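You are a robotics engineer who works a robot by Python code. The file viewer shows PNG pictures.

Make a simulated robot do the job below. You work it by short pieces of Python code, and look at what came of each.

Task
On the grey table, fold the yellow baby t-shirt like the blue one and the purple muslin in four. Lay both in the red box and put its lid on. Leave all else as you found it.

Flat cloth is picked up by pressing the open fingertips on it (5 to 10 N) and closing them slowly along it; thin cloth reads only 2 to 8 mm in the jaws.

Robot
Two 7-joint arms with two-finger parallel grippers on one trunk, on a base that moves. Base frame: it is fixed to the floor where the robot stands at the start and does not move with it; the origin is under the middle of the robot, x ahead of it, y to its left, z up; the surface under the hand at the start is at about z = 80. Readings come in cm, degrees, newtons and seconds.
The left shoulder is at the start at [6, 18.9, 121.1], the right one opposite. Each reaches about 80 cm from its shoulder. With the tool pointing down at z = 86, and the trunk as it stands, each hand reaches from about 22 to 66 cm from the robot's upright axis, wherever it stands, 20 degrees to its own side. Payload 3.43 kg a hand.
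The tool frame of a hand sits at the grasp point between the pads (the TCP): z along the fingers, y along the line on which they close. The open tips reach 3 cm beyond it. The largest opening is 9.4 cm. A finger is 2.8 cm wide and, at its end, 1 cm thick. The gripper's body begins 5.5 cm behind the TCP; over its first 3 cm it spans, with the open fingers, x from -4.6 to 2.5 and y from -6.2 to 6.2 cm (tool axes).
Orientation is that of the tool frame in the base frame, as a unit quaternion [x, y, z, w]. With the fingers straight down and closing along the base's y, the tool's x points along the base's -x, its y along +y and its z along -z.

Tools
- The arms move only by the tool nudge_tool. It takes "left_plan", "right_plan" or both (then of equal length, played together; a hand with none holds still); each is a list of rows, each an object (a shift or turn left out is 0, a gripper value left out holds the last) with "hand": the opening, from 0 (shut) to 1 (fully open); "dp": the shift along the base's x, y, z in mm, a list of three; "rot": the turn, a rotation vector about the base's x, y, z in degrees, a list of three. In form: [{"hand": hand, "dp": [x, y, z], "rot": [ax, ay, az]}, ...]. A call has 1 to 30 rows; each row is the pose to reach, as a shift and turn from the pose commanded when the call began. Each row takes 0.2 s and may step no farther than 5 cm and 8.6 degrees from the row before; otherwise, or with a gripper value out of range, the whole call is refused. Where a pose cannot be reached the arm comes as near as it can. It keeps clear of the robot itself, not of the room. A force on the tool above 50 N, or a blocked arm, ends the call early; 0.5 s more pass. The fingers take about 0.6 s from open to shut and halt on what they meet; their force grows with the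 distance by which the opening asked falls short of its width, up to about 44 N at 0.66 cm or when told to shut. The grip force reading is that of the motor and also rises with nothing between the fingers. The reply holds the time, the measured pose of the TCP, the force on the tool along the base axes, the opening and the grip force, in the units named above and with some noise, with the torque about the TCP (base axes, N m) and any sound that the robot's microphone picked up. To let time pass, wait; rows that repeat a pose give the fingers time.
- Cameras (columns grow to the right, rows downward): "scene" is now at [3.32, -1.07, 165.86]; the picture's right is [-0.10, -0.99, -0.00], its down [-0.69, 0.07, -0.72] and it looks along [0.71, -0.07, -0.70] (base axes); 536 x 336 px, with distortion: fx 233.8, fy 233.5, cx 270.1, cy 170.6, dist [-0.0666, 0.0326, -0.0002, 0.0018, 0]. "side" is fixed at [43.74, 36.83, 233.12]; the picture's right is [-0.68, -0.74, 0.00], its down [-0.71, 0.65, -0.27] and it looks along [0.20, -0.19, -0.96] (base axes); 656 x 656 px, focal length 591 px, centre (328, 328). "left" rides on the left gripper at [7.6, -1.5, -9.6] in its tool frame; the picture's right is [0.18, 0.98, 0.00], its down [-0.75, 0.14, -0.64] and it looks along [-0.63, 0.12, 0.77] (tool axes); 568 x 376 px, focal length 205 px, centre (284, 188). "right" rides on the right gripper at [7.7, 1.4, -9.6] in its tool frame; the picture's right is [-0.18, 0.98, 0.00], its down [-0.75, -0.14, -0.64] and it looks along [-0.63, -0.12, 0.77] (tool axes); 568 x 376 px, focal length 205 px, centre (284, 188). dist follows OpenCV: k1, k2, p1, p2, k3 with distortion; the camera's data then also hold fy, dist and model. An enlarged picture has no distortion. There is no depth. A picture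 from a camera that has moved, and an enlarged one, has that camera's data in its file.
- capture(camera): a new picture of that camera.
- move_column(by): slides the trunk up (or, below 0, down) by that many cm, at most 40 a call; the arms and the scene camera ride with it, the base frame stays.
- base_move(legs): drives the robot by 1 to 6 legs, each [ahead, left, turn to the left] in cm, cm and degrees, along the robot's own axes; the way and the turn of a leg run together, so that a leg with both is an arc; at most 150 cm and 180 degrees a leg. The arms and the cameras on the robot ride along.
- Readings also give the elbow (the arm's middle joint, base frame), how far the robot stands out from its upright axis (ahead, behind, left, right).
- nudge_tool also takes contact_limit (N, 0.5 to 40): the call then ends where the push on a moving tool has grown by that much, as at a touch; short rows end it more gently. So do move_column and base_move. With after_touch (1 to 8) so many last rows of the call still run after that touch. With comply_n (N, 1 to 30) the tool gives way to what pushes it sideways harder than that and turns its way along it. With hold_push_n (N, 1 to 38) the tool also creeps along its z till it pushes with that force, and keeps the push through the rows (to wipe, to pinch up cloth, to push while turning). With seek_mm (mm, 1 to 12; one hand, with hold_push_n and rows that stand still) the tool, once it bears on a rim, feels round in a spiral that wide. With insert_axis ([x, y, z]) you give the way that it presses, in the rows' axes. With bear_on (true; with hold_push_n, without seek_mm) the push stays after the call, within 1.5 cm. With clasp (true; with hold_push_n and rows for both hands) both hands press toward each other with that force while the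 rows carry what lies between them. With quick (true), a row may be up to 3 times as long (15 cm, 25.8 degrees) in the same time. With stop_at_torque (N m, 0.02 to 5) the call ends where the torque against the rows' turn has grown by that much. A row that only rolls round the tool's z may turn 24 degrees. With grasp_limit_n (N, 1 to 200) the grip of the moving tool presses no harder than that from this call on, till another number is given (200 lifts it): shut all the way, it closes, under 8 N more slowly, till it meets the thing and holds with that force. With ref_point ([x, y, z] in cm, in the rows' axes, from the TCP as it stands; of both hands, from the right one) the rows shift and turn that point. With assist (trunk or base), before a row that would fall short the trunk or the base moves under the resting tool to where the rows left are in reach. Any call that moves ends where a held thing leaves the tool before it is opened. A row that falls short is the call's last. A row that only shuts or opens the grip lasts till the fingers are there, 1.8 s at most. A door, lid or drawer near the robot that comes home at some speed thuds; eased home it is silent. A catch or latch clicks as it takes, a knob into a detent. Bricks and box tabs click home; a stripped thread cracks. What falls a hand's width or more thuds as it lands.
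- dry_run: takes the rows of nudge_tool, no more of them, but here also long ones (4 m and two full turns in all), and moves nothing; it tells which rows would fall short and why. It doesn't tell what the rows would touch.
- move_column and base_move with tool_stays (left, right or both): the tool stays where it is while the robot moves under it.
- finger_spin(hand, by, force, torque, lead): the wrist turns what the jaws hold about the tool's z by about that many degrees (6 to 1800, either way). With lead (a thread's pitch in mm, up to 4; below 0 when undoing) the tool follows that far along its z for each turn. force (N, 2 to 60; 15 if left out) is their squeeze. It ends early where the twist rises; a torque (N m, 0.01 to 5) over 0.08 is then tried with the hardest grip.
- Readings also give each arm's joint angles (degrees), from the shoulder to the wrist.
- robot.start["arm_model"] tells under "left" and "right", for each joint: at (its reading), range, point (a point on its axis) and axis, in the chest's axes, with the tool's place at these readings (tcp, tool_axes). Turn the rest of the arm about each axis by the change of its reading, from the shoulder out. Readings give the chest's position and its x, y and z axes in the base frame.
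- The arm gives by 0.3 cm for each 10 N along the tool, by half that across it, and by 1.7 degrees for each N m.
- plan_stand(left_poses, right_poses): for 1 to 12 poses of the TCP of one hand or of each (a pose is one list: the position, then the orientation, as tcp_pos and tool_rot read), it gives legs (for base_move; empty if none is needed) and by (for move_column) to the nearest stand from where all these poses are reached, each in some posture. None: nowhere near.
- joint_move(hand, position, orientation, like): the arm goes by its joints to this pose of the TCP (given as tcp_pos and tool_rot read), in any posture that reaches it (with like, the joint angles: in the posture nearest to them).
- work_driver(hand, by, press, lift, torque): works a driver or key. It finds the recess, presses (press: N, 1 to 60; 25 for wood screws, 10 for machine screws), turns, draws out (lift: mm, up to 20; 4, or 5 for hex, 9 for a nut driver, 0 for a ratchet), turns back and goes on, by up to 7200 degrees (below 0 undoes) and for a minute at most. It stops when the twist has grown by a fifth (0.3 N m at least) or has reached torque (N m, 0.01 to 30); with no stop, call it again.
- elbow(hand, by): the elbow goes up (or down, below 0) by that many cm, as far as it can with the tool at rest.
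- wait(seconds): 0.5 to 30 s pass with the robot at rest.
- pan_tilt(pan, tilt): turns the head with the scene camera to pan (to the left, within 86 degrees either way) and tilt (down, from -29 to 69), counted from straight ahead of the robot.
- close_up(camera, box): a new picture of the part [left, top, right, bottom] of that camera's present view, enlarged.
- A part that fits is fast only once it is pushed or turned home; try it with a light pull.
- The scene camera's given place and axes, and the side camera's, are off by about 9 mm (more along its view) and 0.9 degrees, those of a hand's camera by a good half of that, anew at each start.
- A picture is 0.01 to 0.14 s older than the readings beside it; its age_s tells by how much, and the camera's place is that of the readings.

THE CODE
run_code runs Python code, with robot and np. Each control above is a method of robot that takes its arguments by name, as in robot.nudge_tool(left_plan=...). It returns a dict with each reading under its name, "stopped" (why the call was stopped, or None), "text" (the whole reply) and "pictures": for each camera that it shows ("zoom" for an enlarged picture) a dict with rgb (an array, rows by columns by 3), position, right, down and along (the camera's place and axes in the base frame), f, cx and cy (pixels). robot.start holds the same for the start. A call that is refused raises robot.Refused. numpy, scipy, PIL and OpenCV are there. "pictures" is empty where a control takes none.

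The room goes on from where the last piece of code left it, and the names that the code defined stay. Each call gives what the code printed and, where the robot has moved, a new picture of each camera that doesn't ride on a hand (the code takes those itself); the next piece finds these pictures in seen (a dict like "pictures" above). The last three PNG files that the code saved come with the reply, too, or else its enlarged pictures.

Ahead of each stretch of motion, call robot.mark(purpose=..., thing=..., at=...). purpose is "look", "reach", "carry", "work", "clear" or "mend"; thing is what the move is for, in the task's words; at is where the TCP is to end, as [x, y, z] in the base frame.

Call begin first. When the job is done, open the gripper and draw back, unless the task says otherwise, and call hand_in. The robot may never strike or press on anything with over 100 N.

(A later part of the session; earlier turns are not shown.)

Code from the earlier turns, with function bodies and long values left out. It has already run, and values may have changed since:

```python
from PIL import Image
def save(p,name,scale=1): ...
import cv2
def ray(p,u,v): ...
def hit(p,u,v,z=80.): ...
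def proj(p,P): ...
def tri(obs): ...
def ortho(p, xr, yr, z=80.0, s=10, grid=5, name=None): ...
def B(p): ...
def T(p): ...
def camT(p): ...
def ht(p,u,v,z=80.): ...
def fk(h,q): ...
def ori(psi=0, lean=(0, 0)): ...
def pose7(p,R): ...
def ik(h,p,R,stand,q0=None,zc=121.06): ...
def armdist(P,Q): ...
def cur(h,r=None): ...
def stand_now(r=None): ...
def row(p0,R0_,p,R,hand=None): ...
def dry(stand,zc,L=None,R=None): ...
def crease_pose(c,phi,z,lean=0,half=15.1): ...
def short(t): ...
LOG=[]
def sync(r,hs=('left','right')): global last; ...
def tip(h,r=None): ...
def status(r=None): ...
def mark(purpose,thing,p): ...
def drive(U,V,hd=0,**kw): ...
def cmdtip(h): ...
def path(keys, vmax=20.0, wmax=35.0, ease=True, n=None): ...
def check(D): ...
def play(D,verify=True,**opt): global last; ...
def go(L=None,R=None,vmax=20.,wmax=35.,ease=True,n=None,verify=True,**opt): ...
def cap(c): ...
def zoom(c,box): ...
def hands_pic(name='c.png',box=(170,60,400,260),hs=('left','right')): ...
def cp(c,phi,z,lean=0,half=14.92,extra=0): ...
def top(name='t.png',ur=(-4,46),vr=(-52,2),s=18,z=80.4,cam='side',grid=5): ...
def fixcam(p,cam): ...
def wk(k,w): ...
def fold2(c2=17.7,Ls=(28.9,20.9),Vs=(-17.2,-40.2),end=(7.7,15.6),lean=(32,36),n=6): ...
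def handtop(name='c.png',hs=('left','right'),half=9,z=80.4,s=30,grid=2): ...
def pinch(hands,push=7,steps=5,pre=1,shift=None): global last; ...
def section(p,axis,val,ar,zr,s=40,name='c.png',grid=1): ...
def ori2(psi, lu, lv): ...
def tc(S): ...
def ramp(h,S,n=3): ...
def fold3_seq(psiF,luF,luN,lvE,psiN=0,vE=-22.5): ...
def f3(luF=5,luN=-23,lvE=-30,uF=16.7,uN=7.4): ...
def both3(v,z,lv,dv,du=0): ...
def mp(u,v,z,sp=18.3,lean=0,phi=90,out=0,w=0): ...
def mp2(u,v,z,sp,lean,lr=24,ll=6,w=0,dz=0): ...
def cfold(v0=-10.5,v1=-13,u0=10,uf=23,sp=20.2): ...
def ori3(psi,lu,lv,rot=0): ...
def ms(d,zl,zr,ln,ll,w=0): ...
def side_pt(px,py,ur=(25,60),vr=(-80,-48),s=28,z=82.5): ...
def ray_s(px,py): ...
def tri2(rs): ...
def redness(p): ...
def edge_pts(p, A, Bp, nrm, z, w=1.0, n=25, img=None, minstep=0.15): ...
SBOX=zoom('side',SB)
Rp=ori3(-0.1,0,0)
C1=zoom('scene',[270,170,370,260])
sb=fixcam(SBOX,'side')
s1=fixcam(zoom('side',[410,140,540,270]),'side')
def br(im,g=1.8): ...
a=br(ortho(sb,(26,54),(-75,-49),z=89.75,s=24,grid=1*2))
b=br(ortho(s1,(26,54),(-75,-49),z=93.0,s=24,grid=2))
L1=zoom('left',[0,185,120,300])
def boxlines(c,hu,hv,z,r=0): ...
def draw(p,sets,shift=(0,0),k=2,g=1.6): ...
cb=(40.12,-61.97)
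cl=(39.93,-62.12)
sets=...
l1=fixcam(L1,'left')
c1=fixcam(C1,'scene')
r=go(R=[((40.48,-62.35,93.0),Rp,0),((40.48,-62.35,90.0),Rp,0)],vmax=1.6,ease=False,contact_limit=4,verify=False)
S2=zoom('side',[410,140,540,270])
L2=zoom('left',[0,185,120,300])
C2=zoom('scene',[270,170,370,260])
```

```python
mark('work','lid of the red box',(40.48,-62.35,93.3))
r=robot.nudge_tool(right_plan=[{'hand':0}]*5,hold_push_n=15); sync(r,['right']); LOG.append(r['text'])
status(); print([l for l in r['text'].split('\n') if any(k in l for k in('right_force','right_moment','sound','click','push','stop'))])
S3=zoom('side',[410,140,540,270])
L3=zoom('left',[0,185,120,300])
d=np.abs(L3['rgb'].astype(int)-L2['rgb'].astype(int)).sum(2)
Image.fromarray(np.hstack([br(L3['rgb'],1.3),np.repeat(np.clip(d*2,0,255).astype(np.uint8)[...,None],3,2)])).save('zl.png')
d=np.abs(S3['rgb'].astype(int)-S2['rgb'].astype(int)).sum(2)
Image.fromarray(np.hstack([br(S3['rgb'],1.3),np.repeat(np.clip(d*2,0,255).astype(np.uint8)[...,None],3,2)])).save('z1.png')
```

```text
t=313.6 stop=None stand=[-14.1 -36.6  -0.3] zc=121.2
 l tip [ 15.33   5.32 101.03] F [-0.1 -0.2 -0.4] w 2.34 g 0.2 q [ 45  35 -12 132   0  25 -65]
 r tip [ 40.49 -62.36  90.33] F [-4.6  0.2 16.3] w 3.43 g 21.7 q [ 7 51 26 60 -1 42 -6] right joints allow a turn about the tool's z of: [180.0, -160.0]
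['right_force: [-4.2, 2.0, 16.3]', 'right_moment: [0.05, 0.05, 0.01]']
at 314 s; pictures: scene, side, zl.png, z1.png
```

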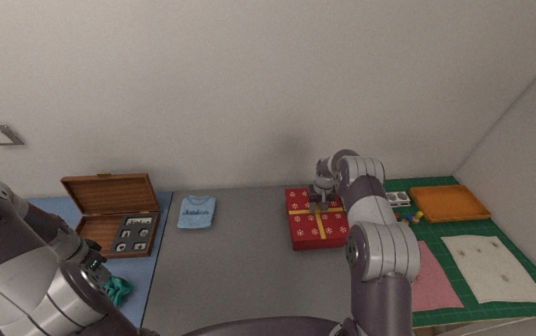

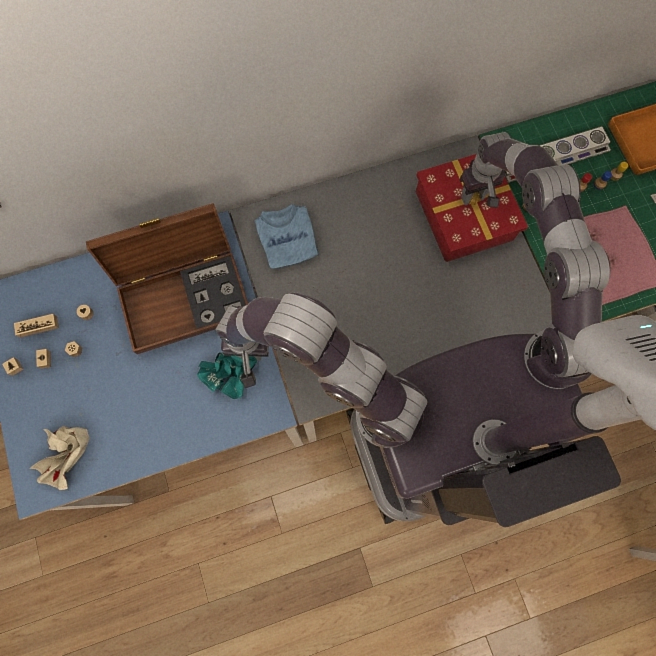

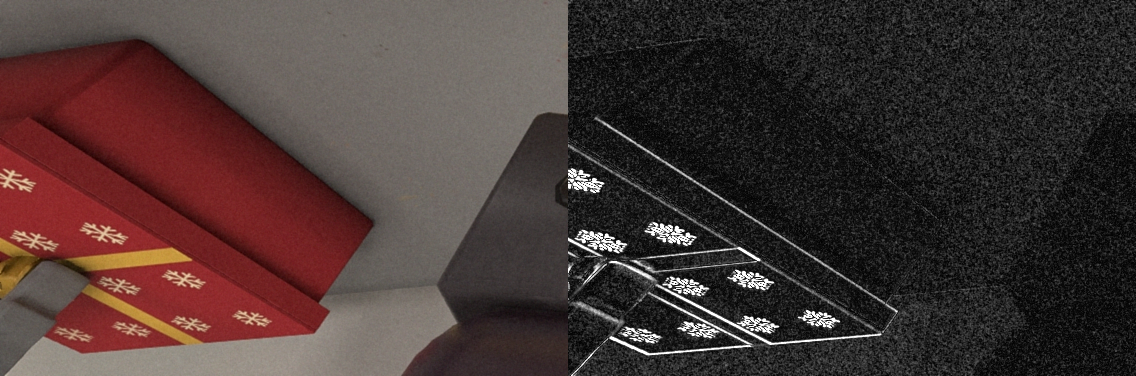

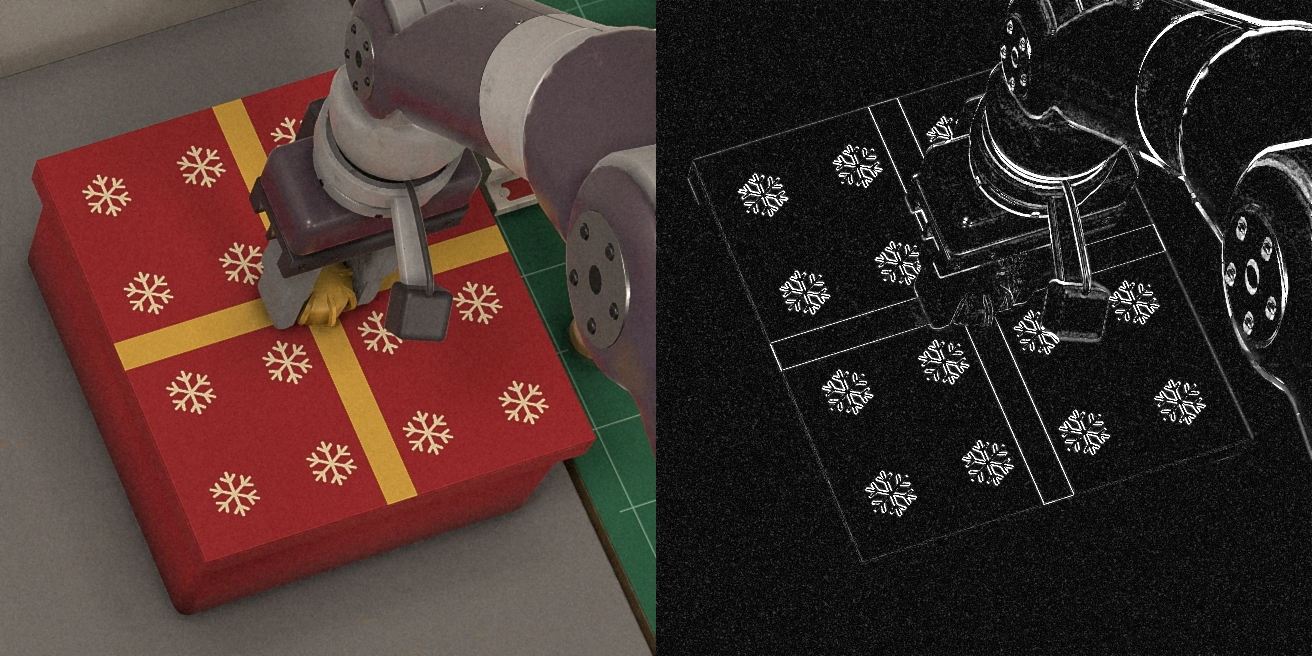

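```python
mark('clear','lid of the red box',(22,-58,105))
pl_,Rl_=cmdtip('left')
keysR=[((40.48,-62.35,90.6),Rp,0),((40.48,-62.35,90.7),Rp,6.0),((40.3,-62.3,95.5),Rp,7.5),((33,-60.5,100),Rp,9.4),((22,-58,102),Rp,9.4)]
keysL=[(pl_,Rl_,2.4),(pl_,Rl_,4),(pl_,Rl_,6),(pl_,Rl_,8),(pl_,Rl_,9.4)]
D=path({'left':keysL,'right':keysR},vmax=14)
print(check(D))
r=play(D,True,grasp_limit_n=200)
status()
S4=zoom('side',[410,140,540,270]); save(S4,'z1.png',1)
p=cap('right'); save(p,'r0.png',2)
L4=zoom('left',[0,185,120,300]); Image.fromarray(br(L4['rgb'],1.3)).resize((L4['rgb'].shape[1]*2,L4['rgb'].shape[0]*2),Image.LANCZOS).save('zl.png')
```

```text
every row is in reach
t=317.1 stop=None stand=[-14.1 -36.5  -0.3] zc=121.2
 l tip [ 15.47   5.24 101.1 ] F [-0.4 -0.2 -0.3] w 9.34 g 0.0 q [ 45  35 -12 132   0  26 -64]
 r tip [ 22.01 -57.95 101.29] F [-0.3  0.2 -0.3] w 9.41 g 0.0 q [  4   2  40 107   1  30  -5] left joints allow a turn about the tool's z of: [110.0, -230.0] right joints allow a turn about the tool's z of: [170.0, -160.0]
at 317 s; pictures: scene, side, z1.png, r0.png, zl.png
```

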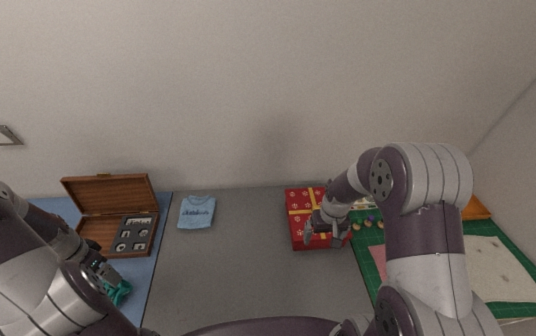

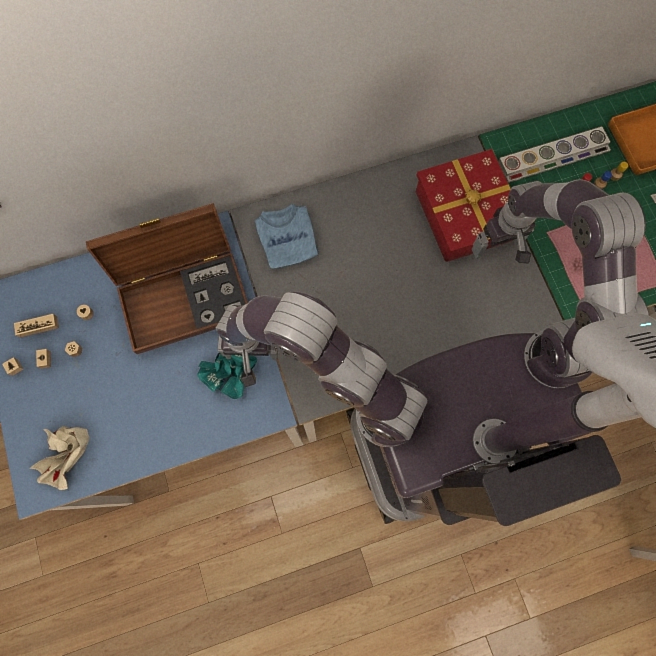

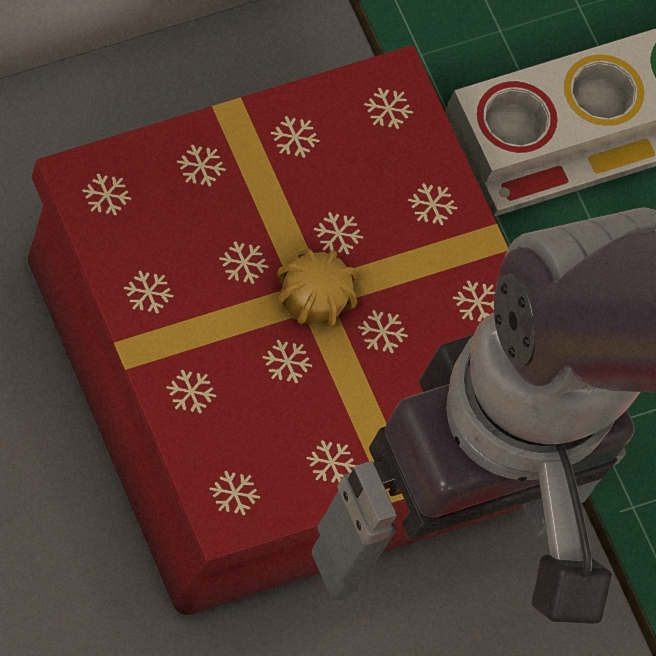

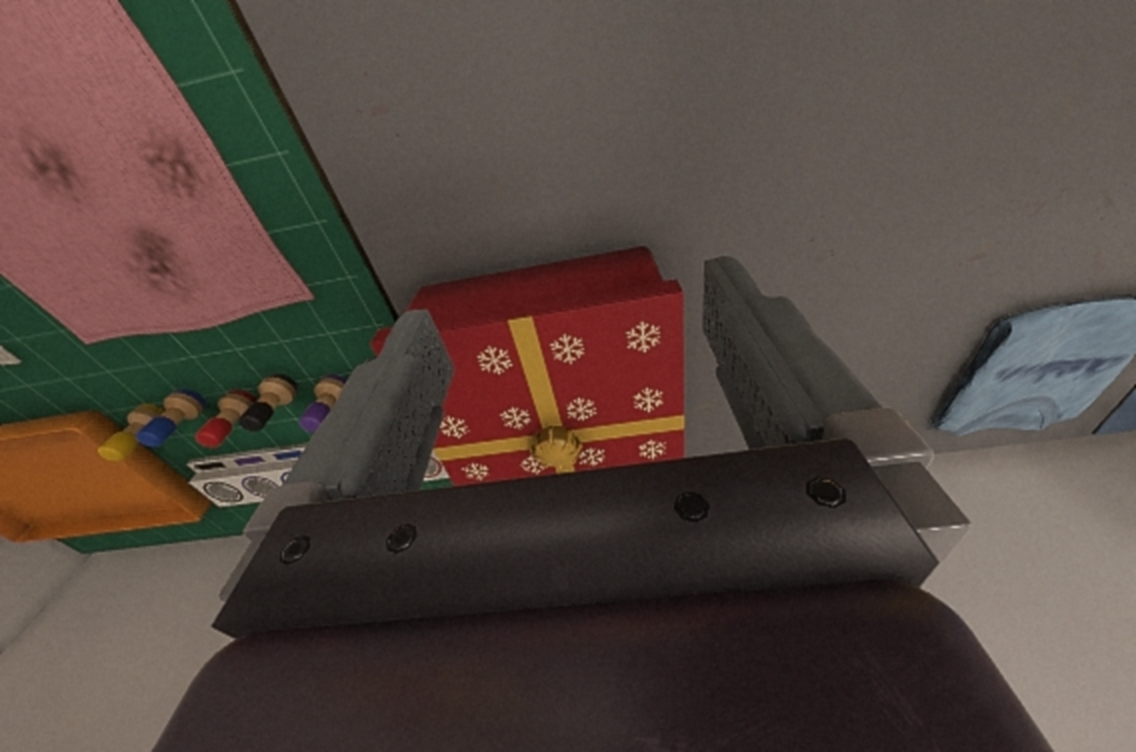

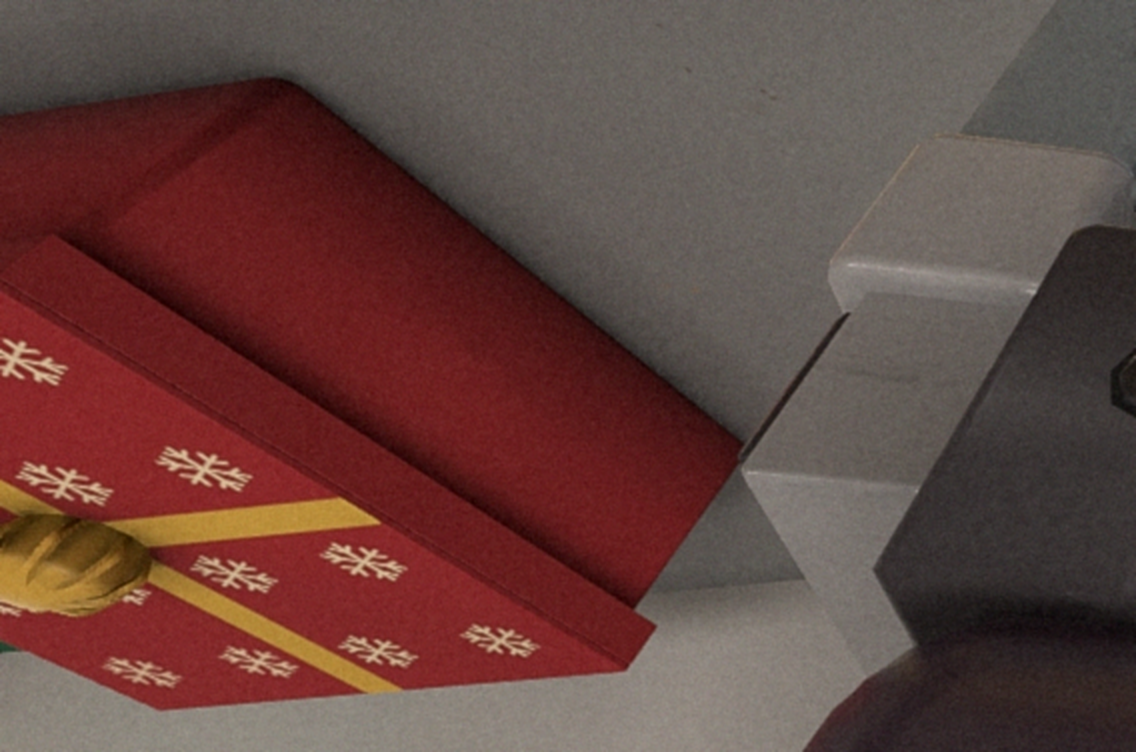

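```python
a=np.asarray(robot.start['pictures']['side']['rgb'])[60:540]; b=np.asarray(cap('side')['rgb'])[60:540]
Image.fromarray(np.vstack([a,b]).astype(np.uint8)).resize((984,1440),Image.LANCZOS).save('cmp.png')
print([l for t in LOG for l in t.split('\n') if any(k in l.lower() for k in('sound','thud','heard','bump'))][-10:])
```

```text
[]
at 317 s; pictures: cmp.png
```

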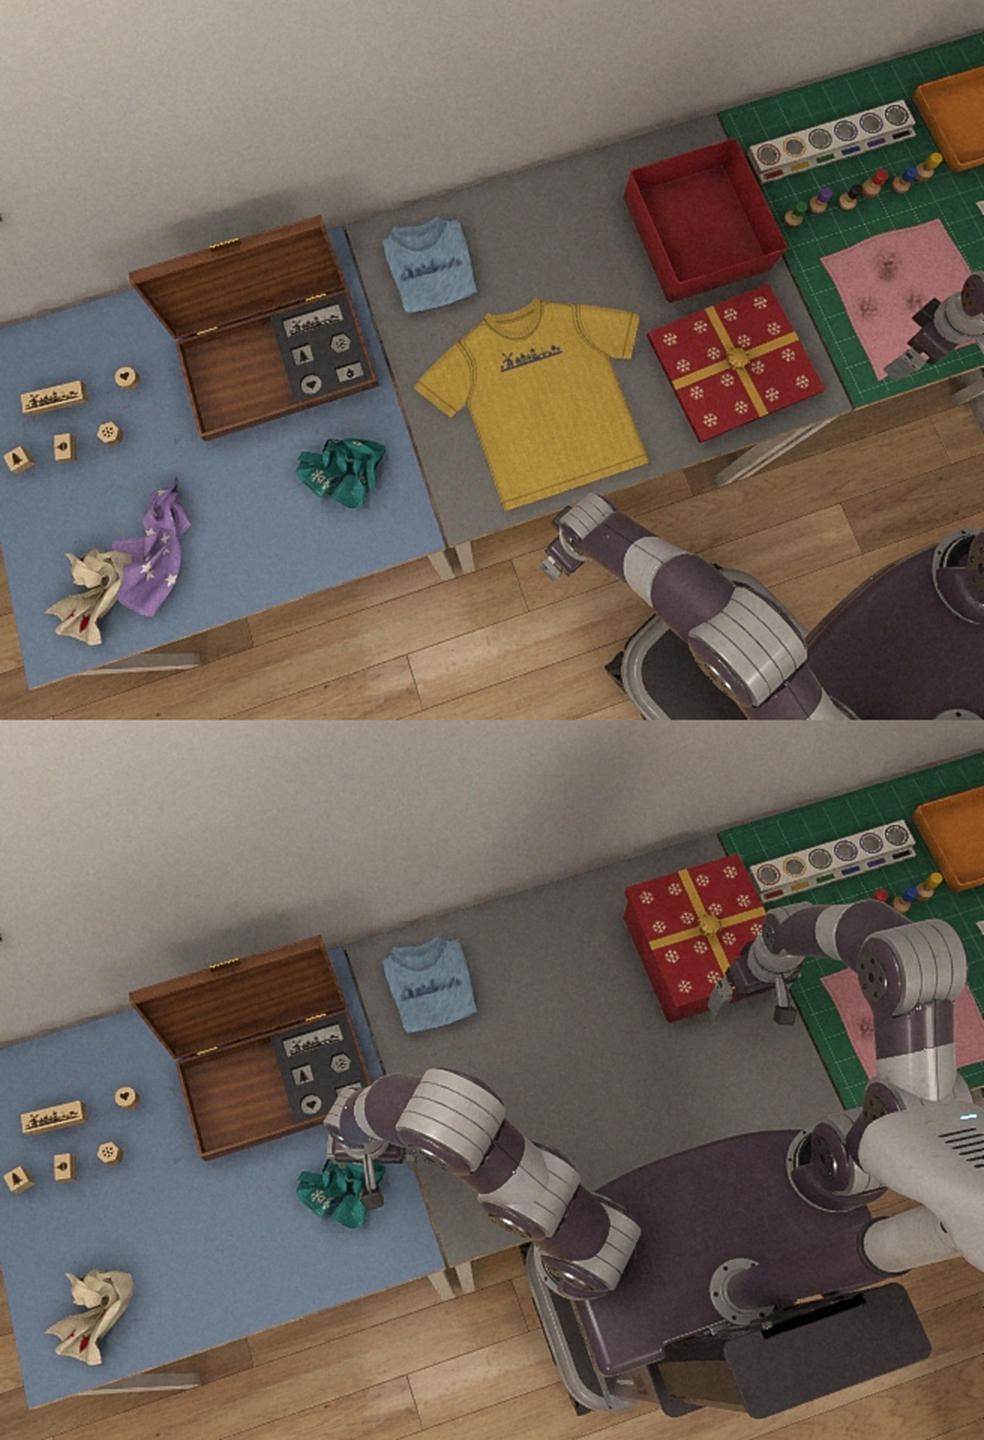

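Request:
hand_in()

```text
Handed in.
```

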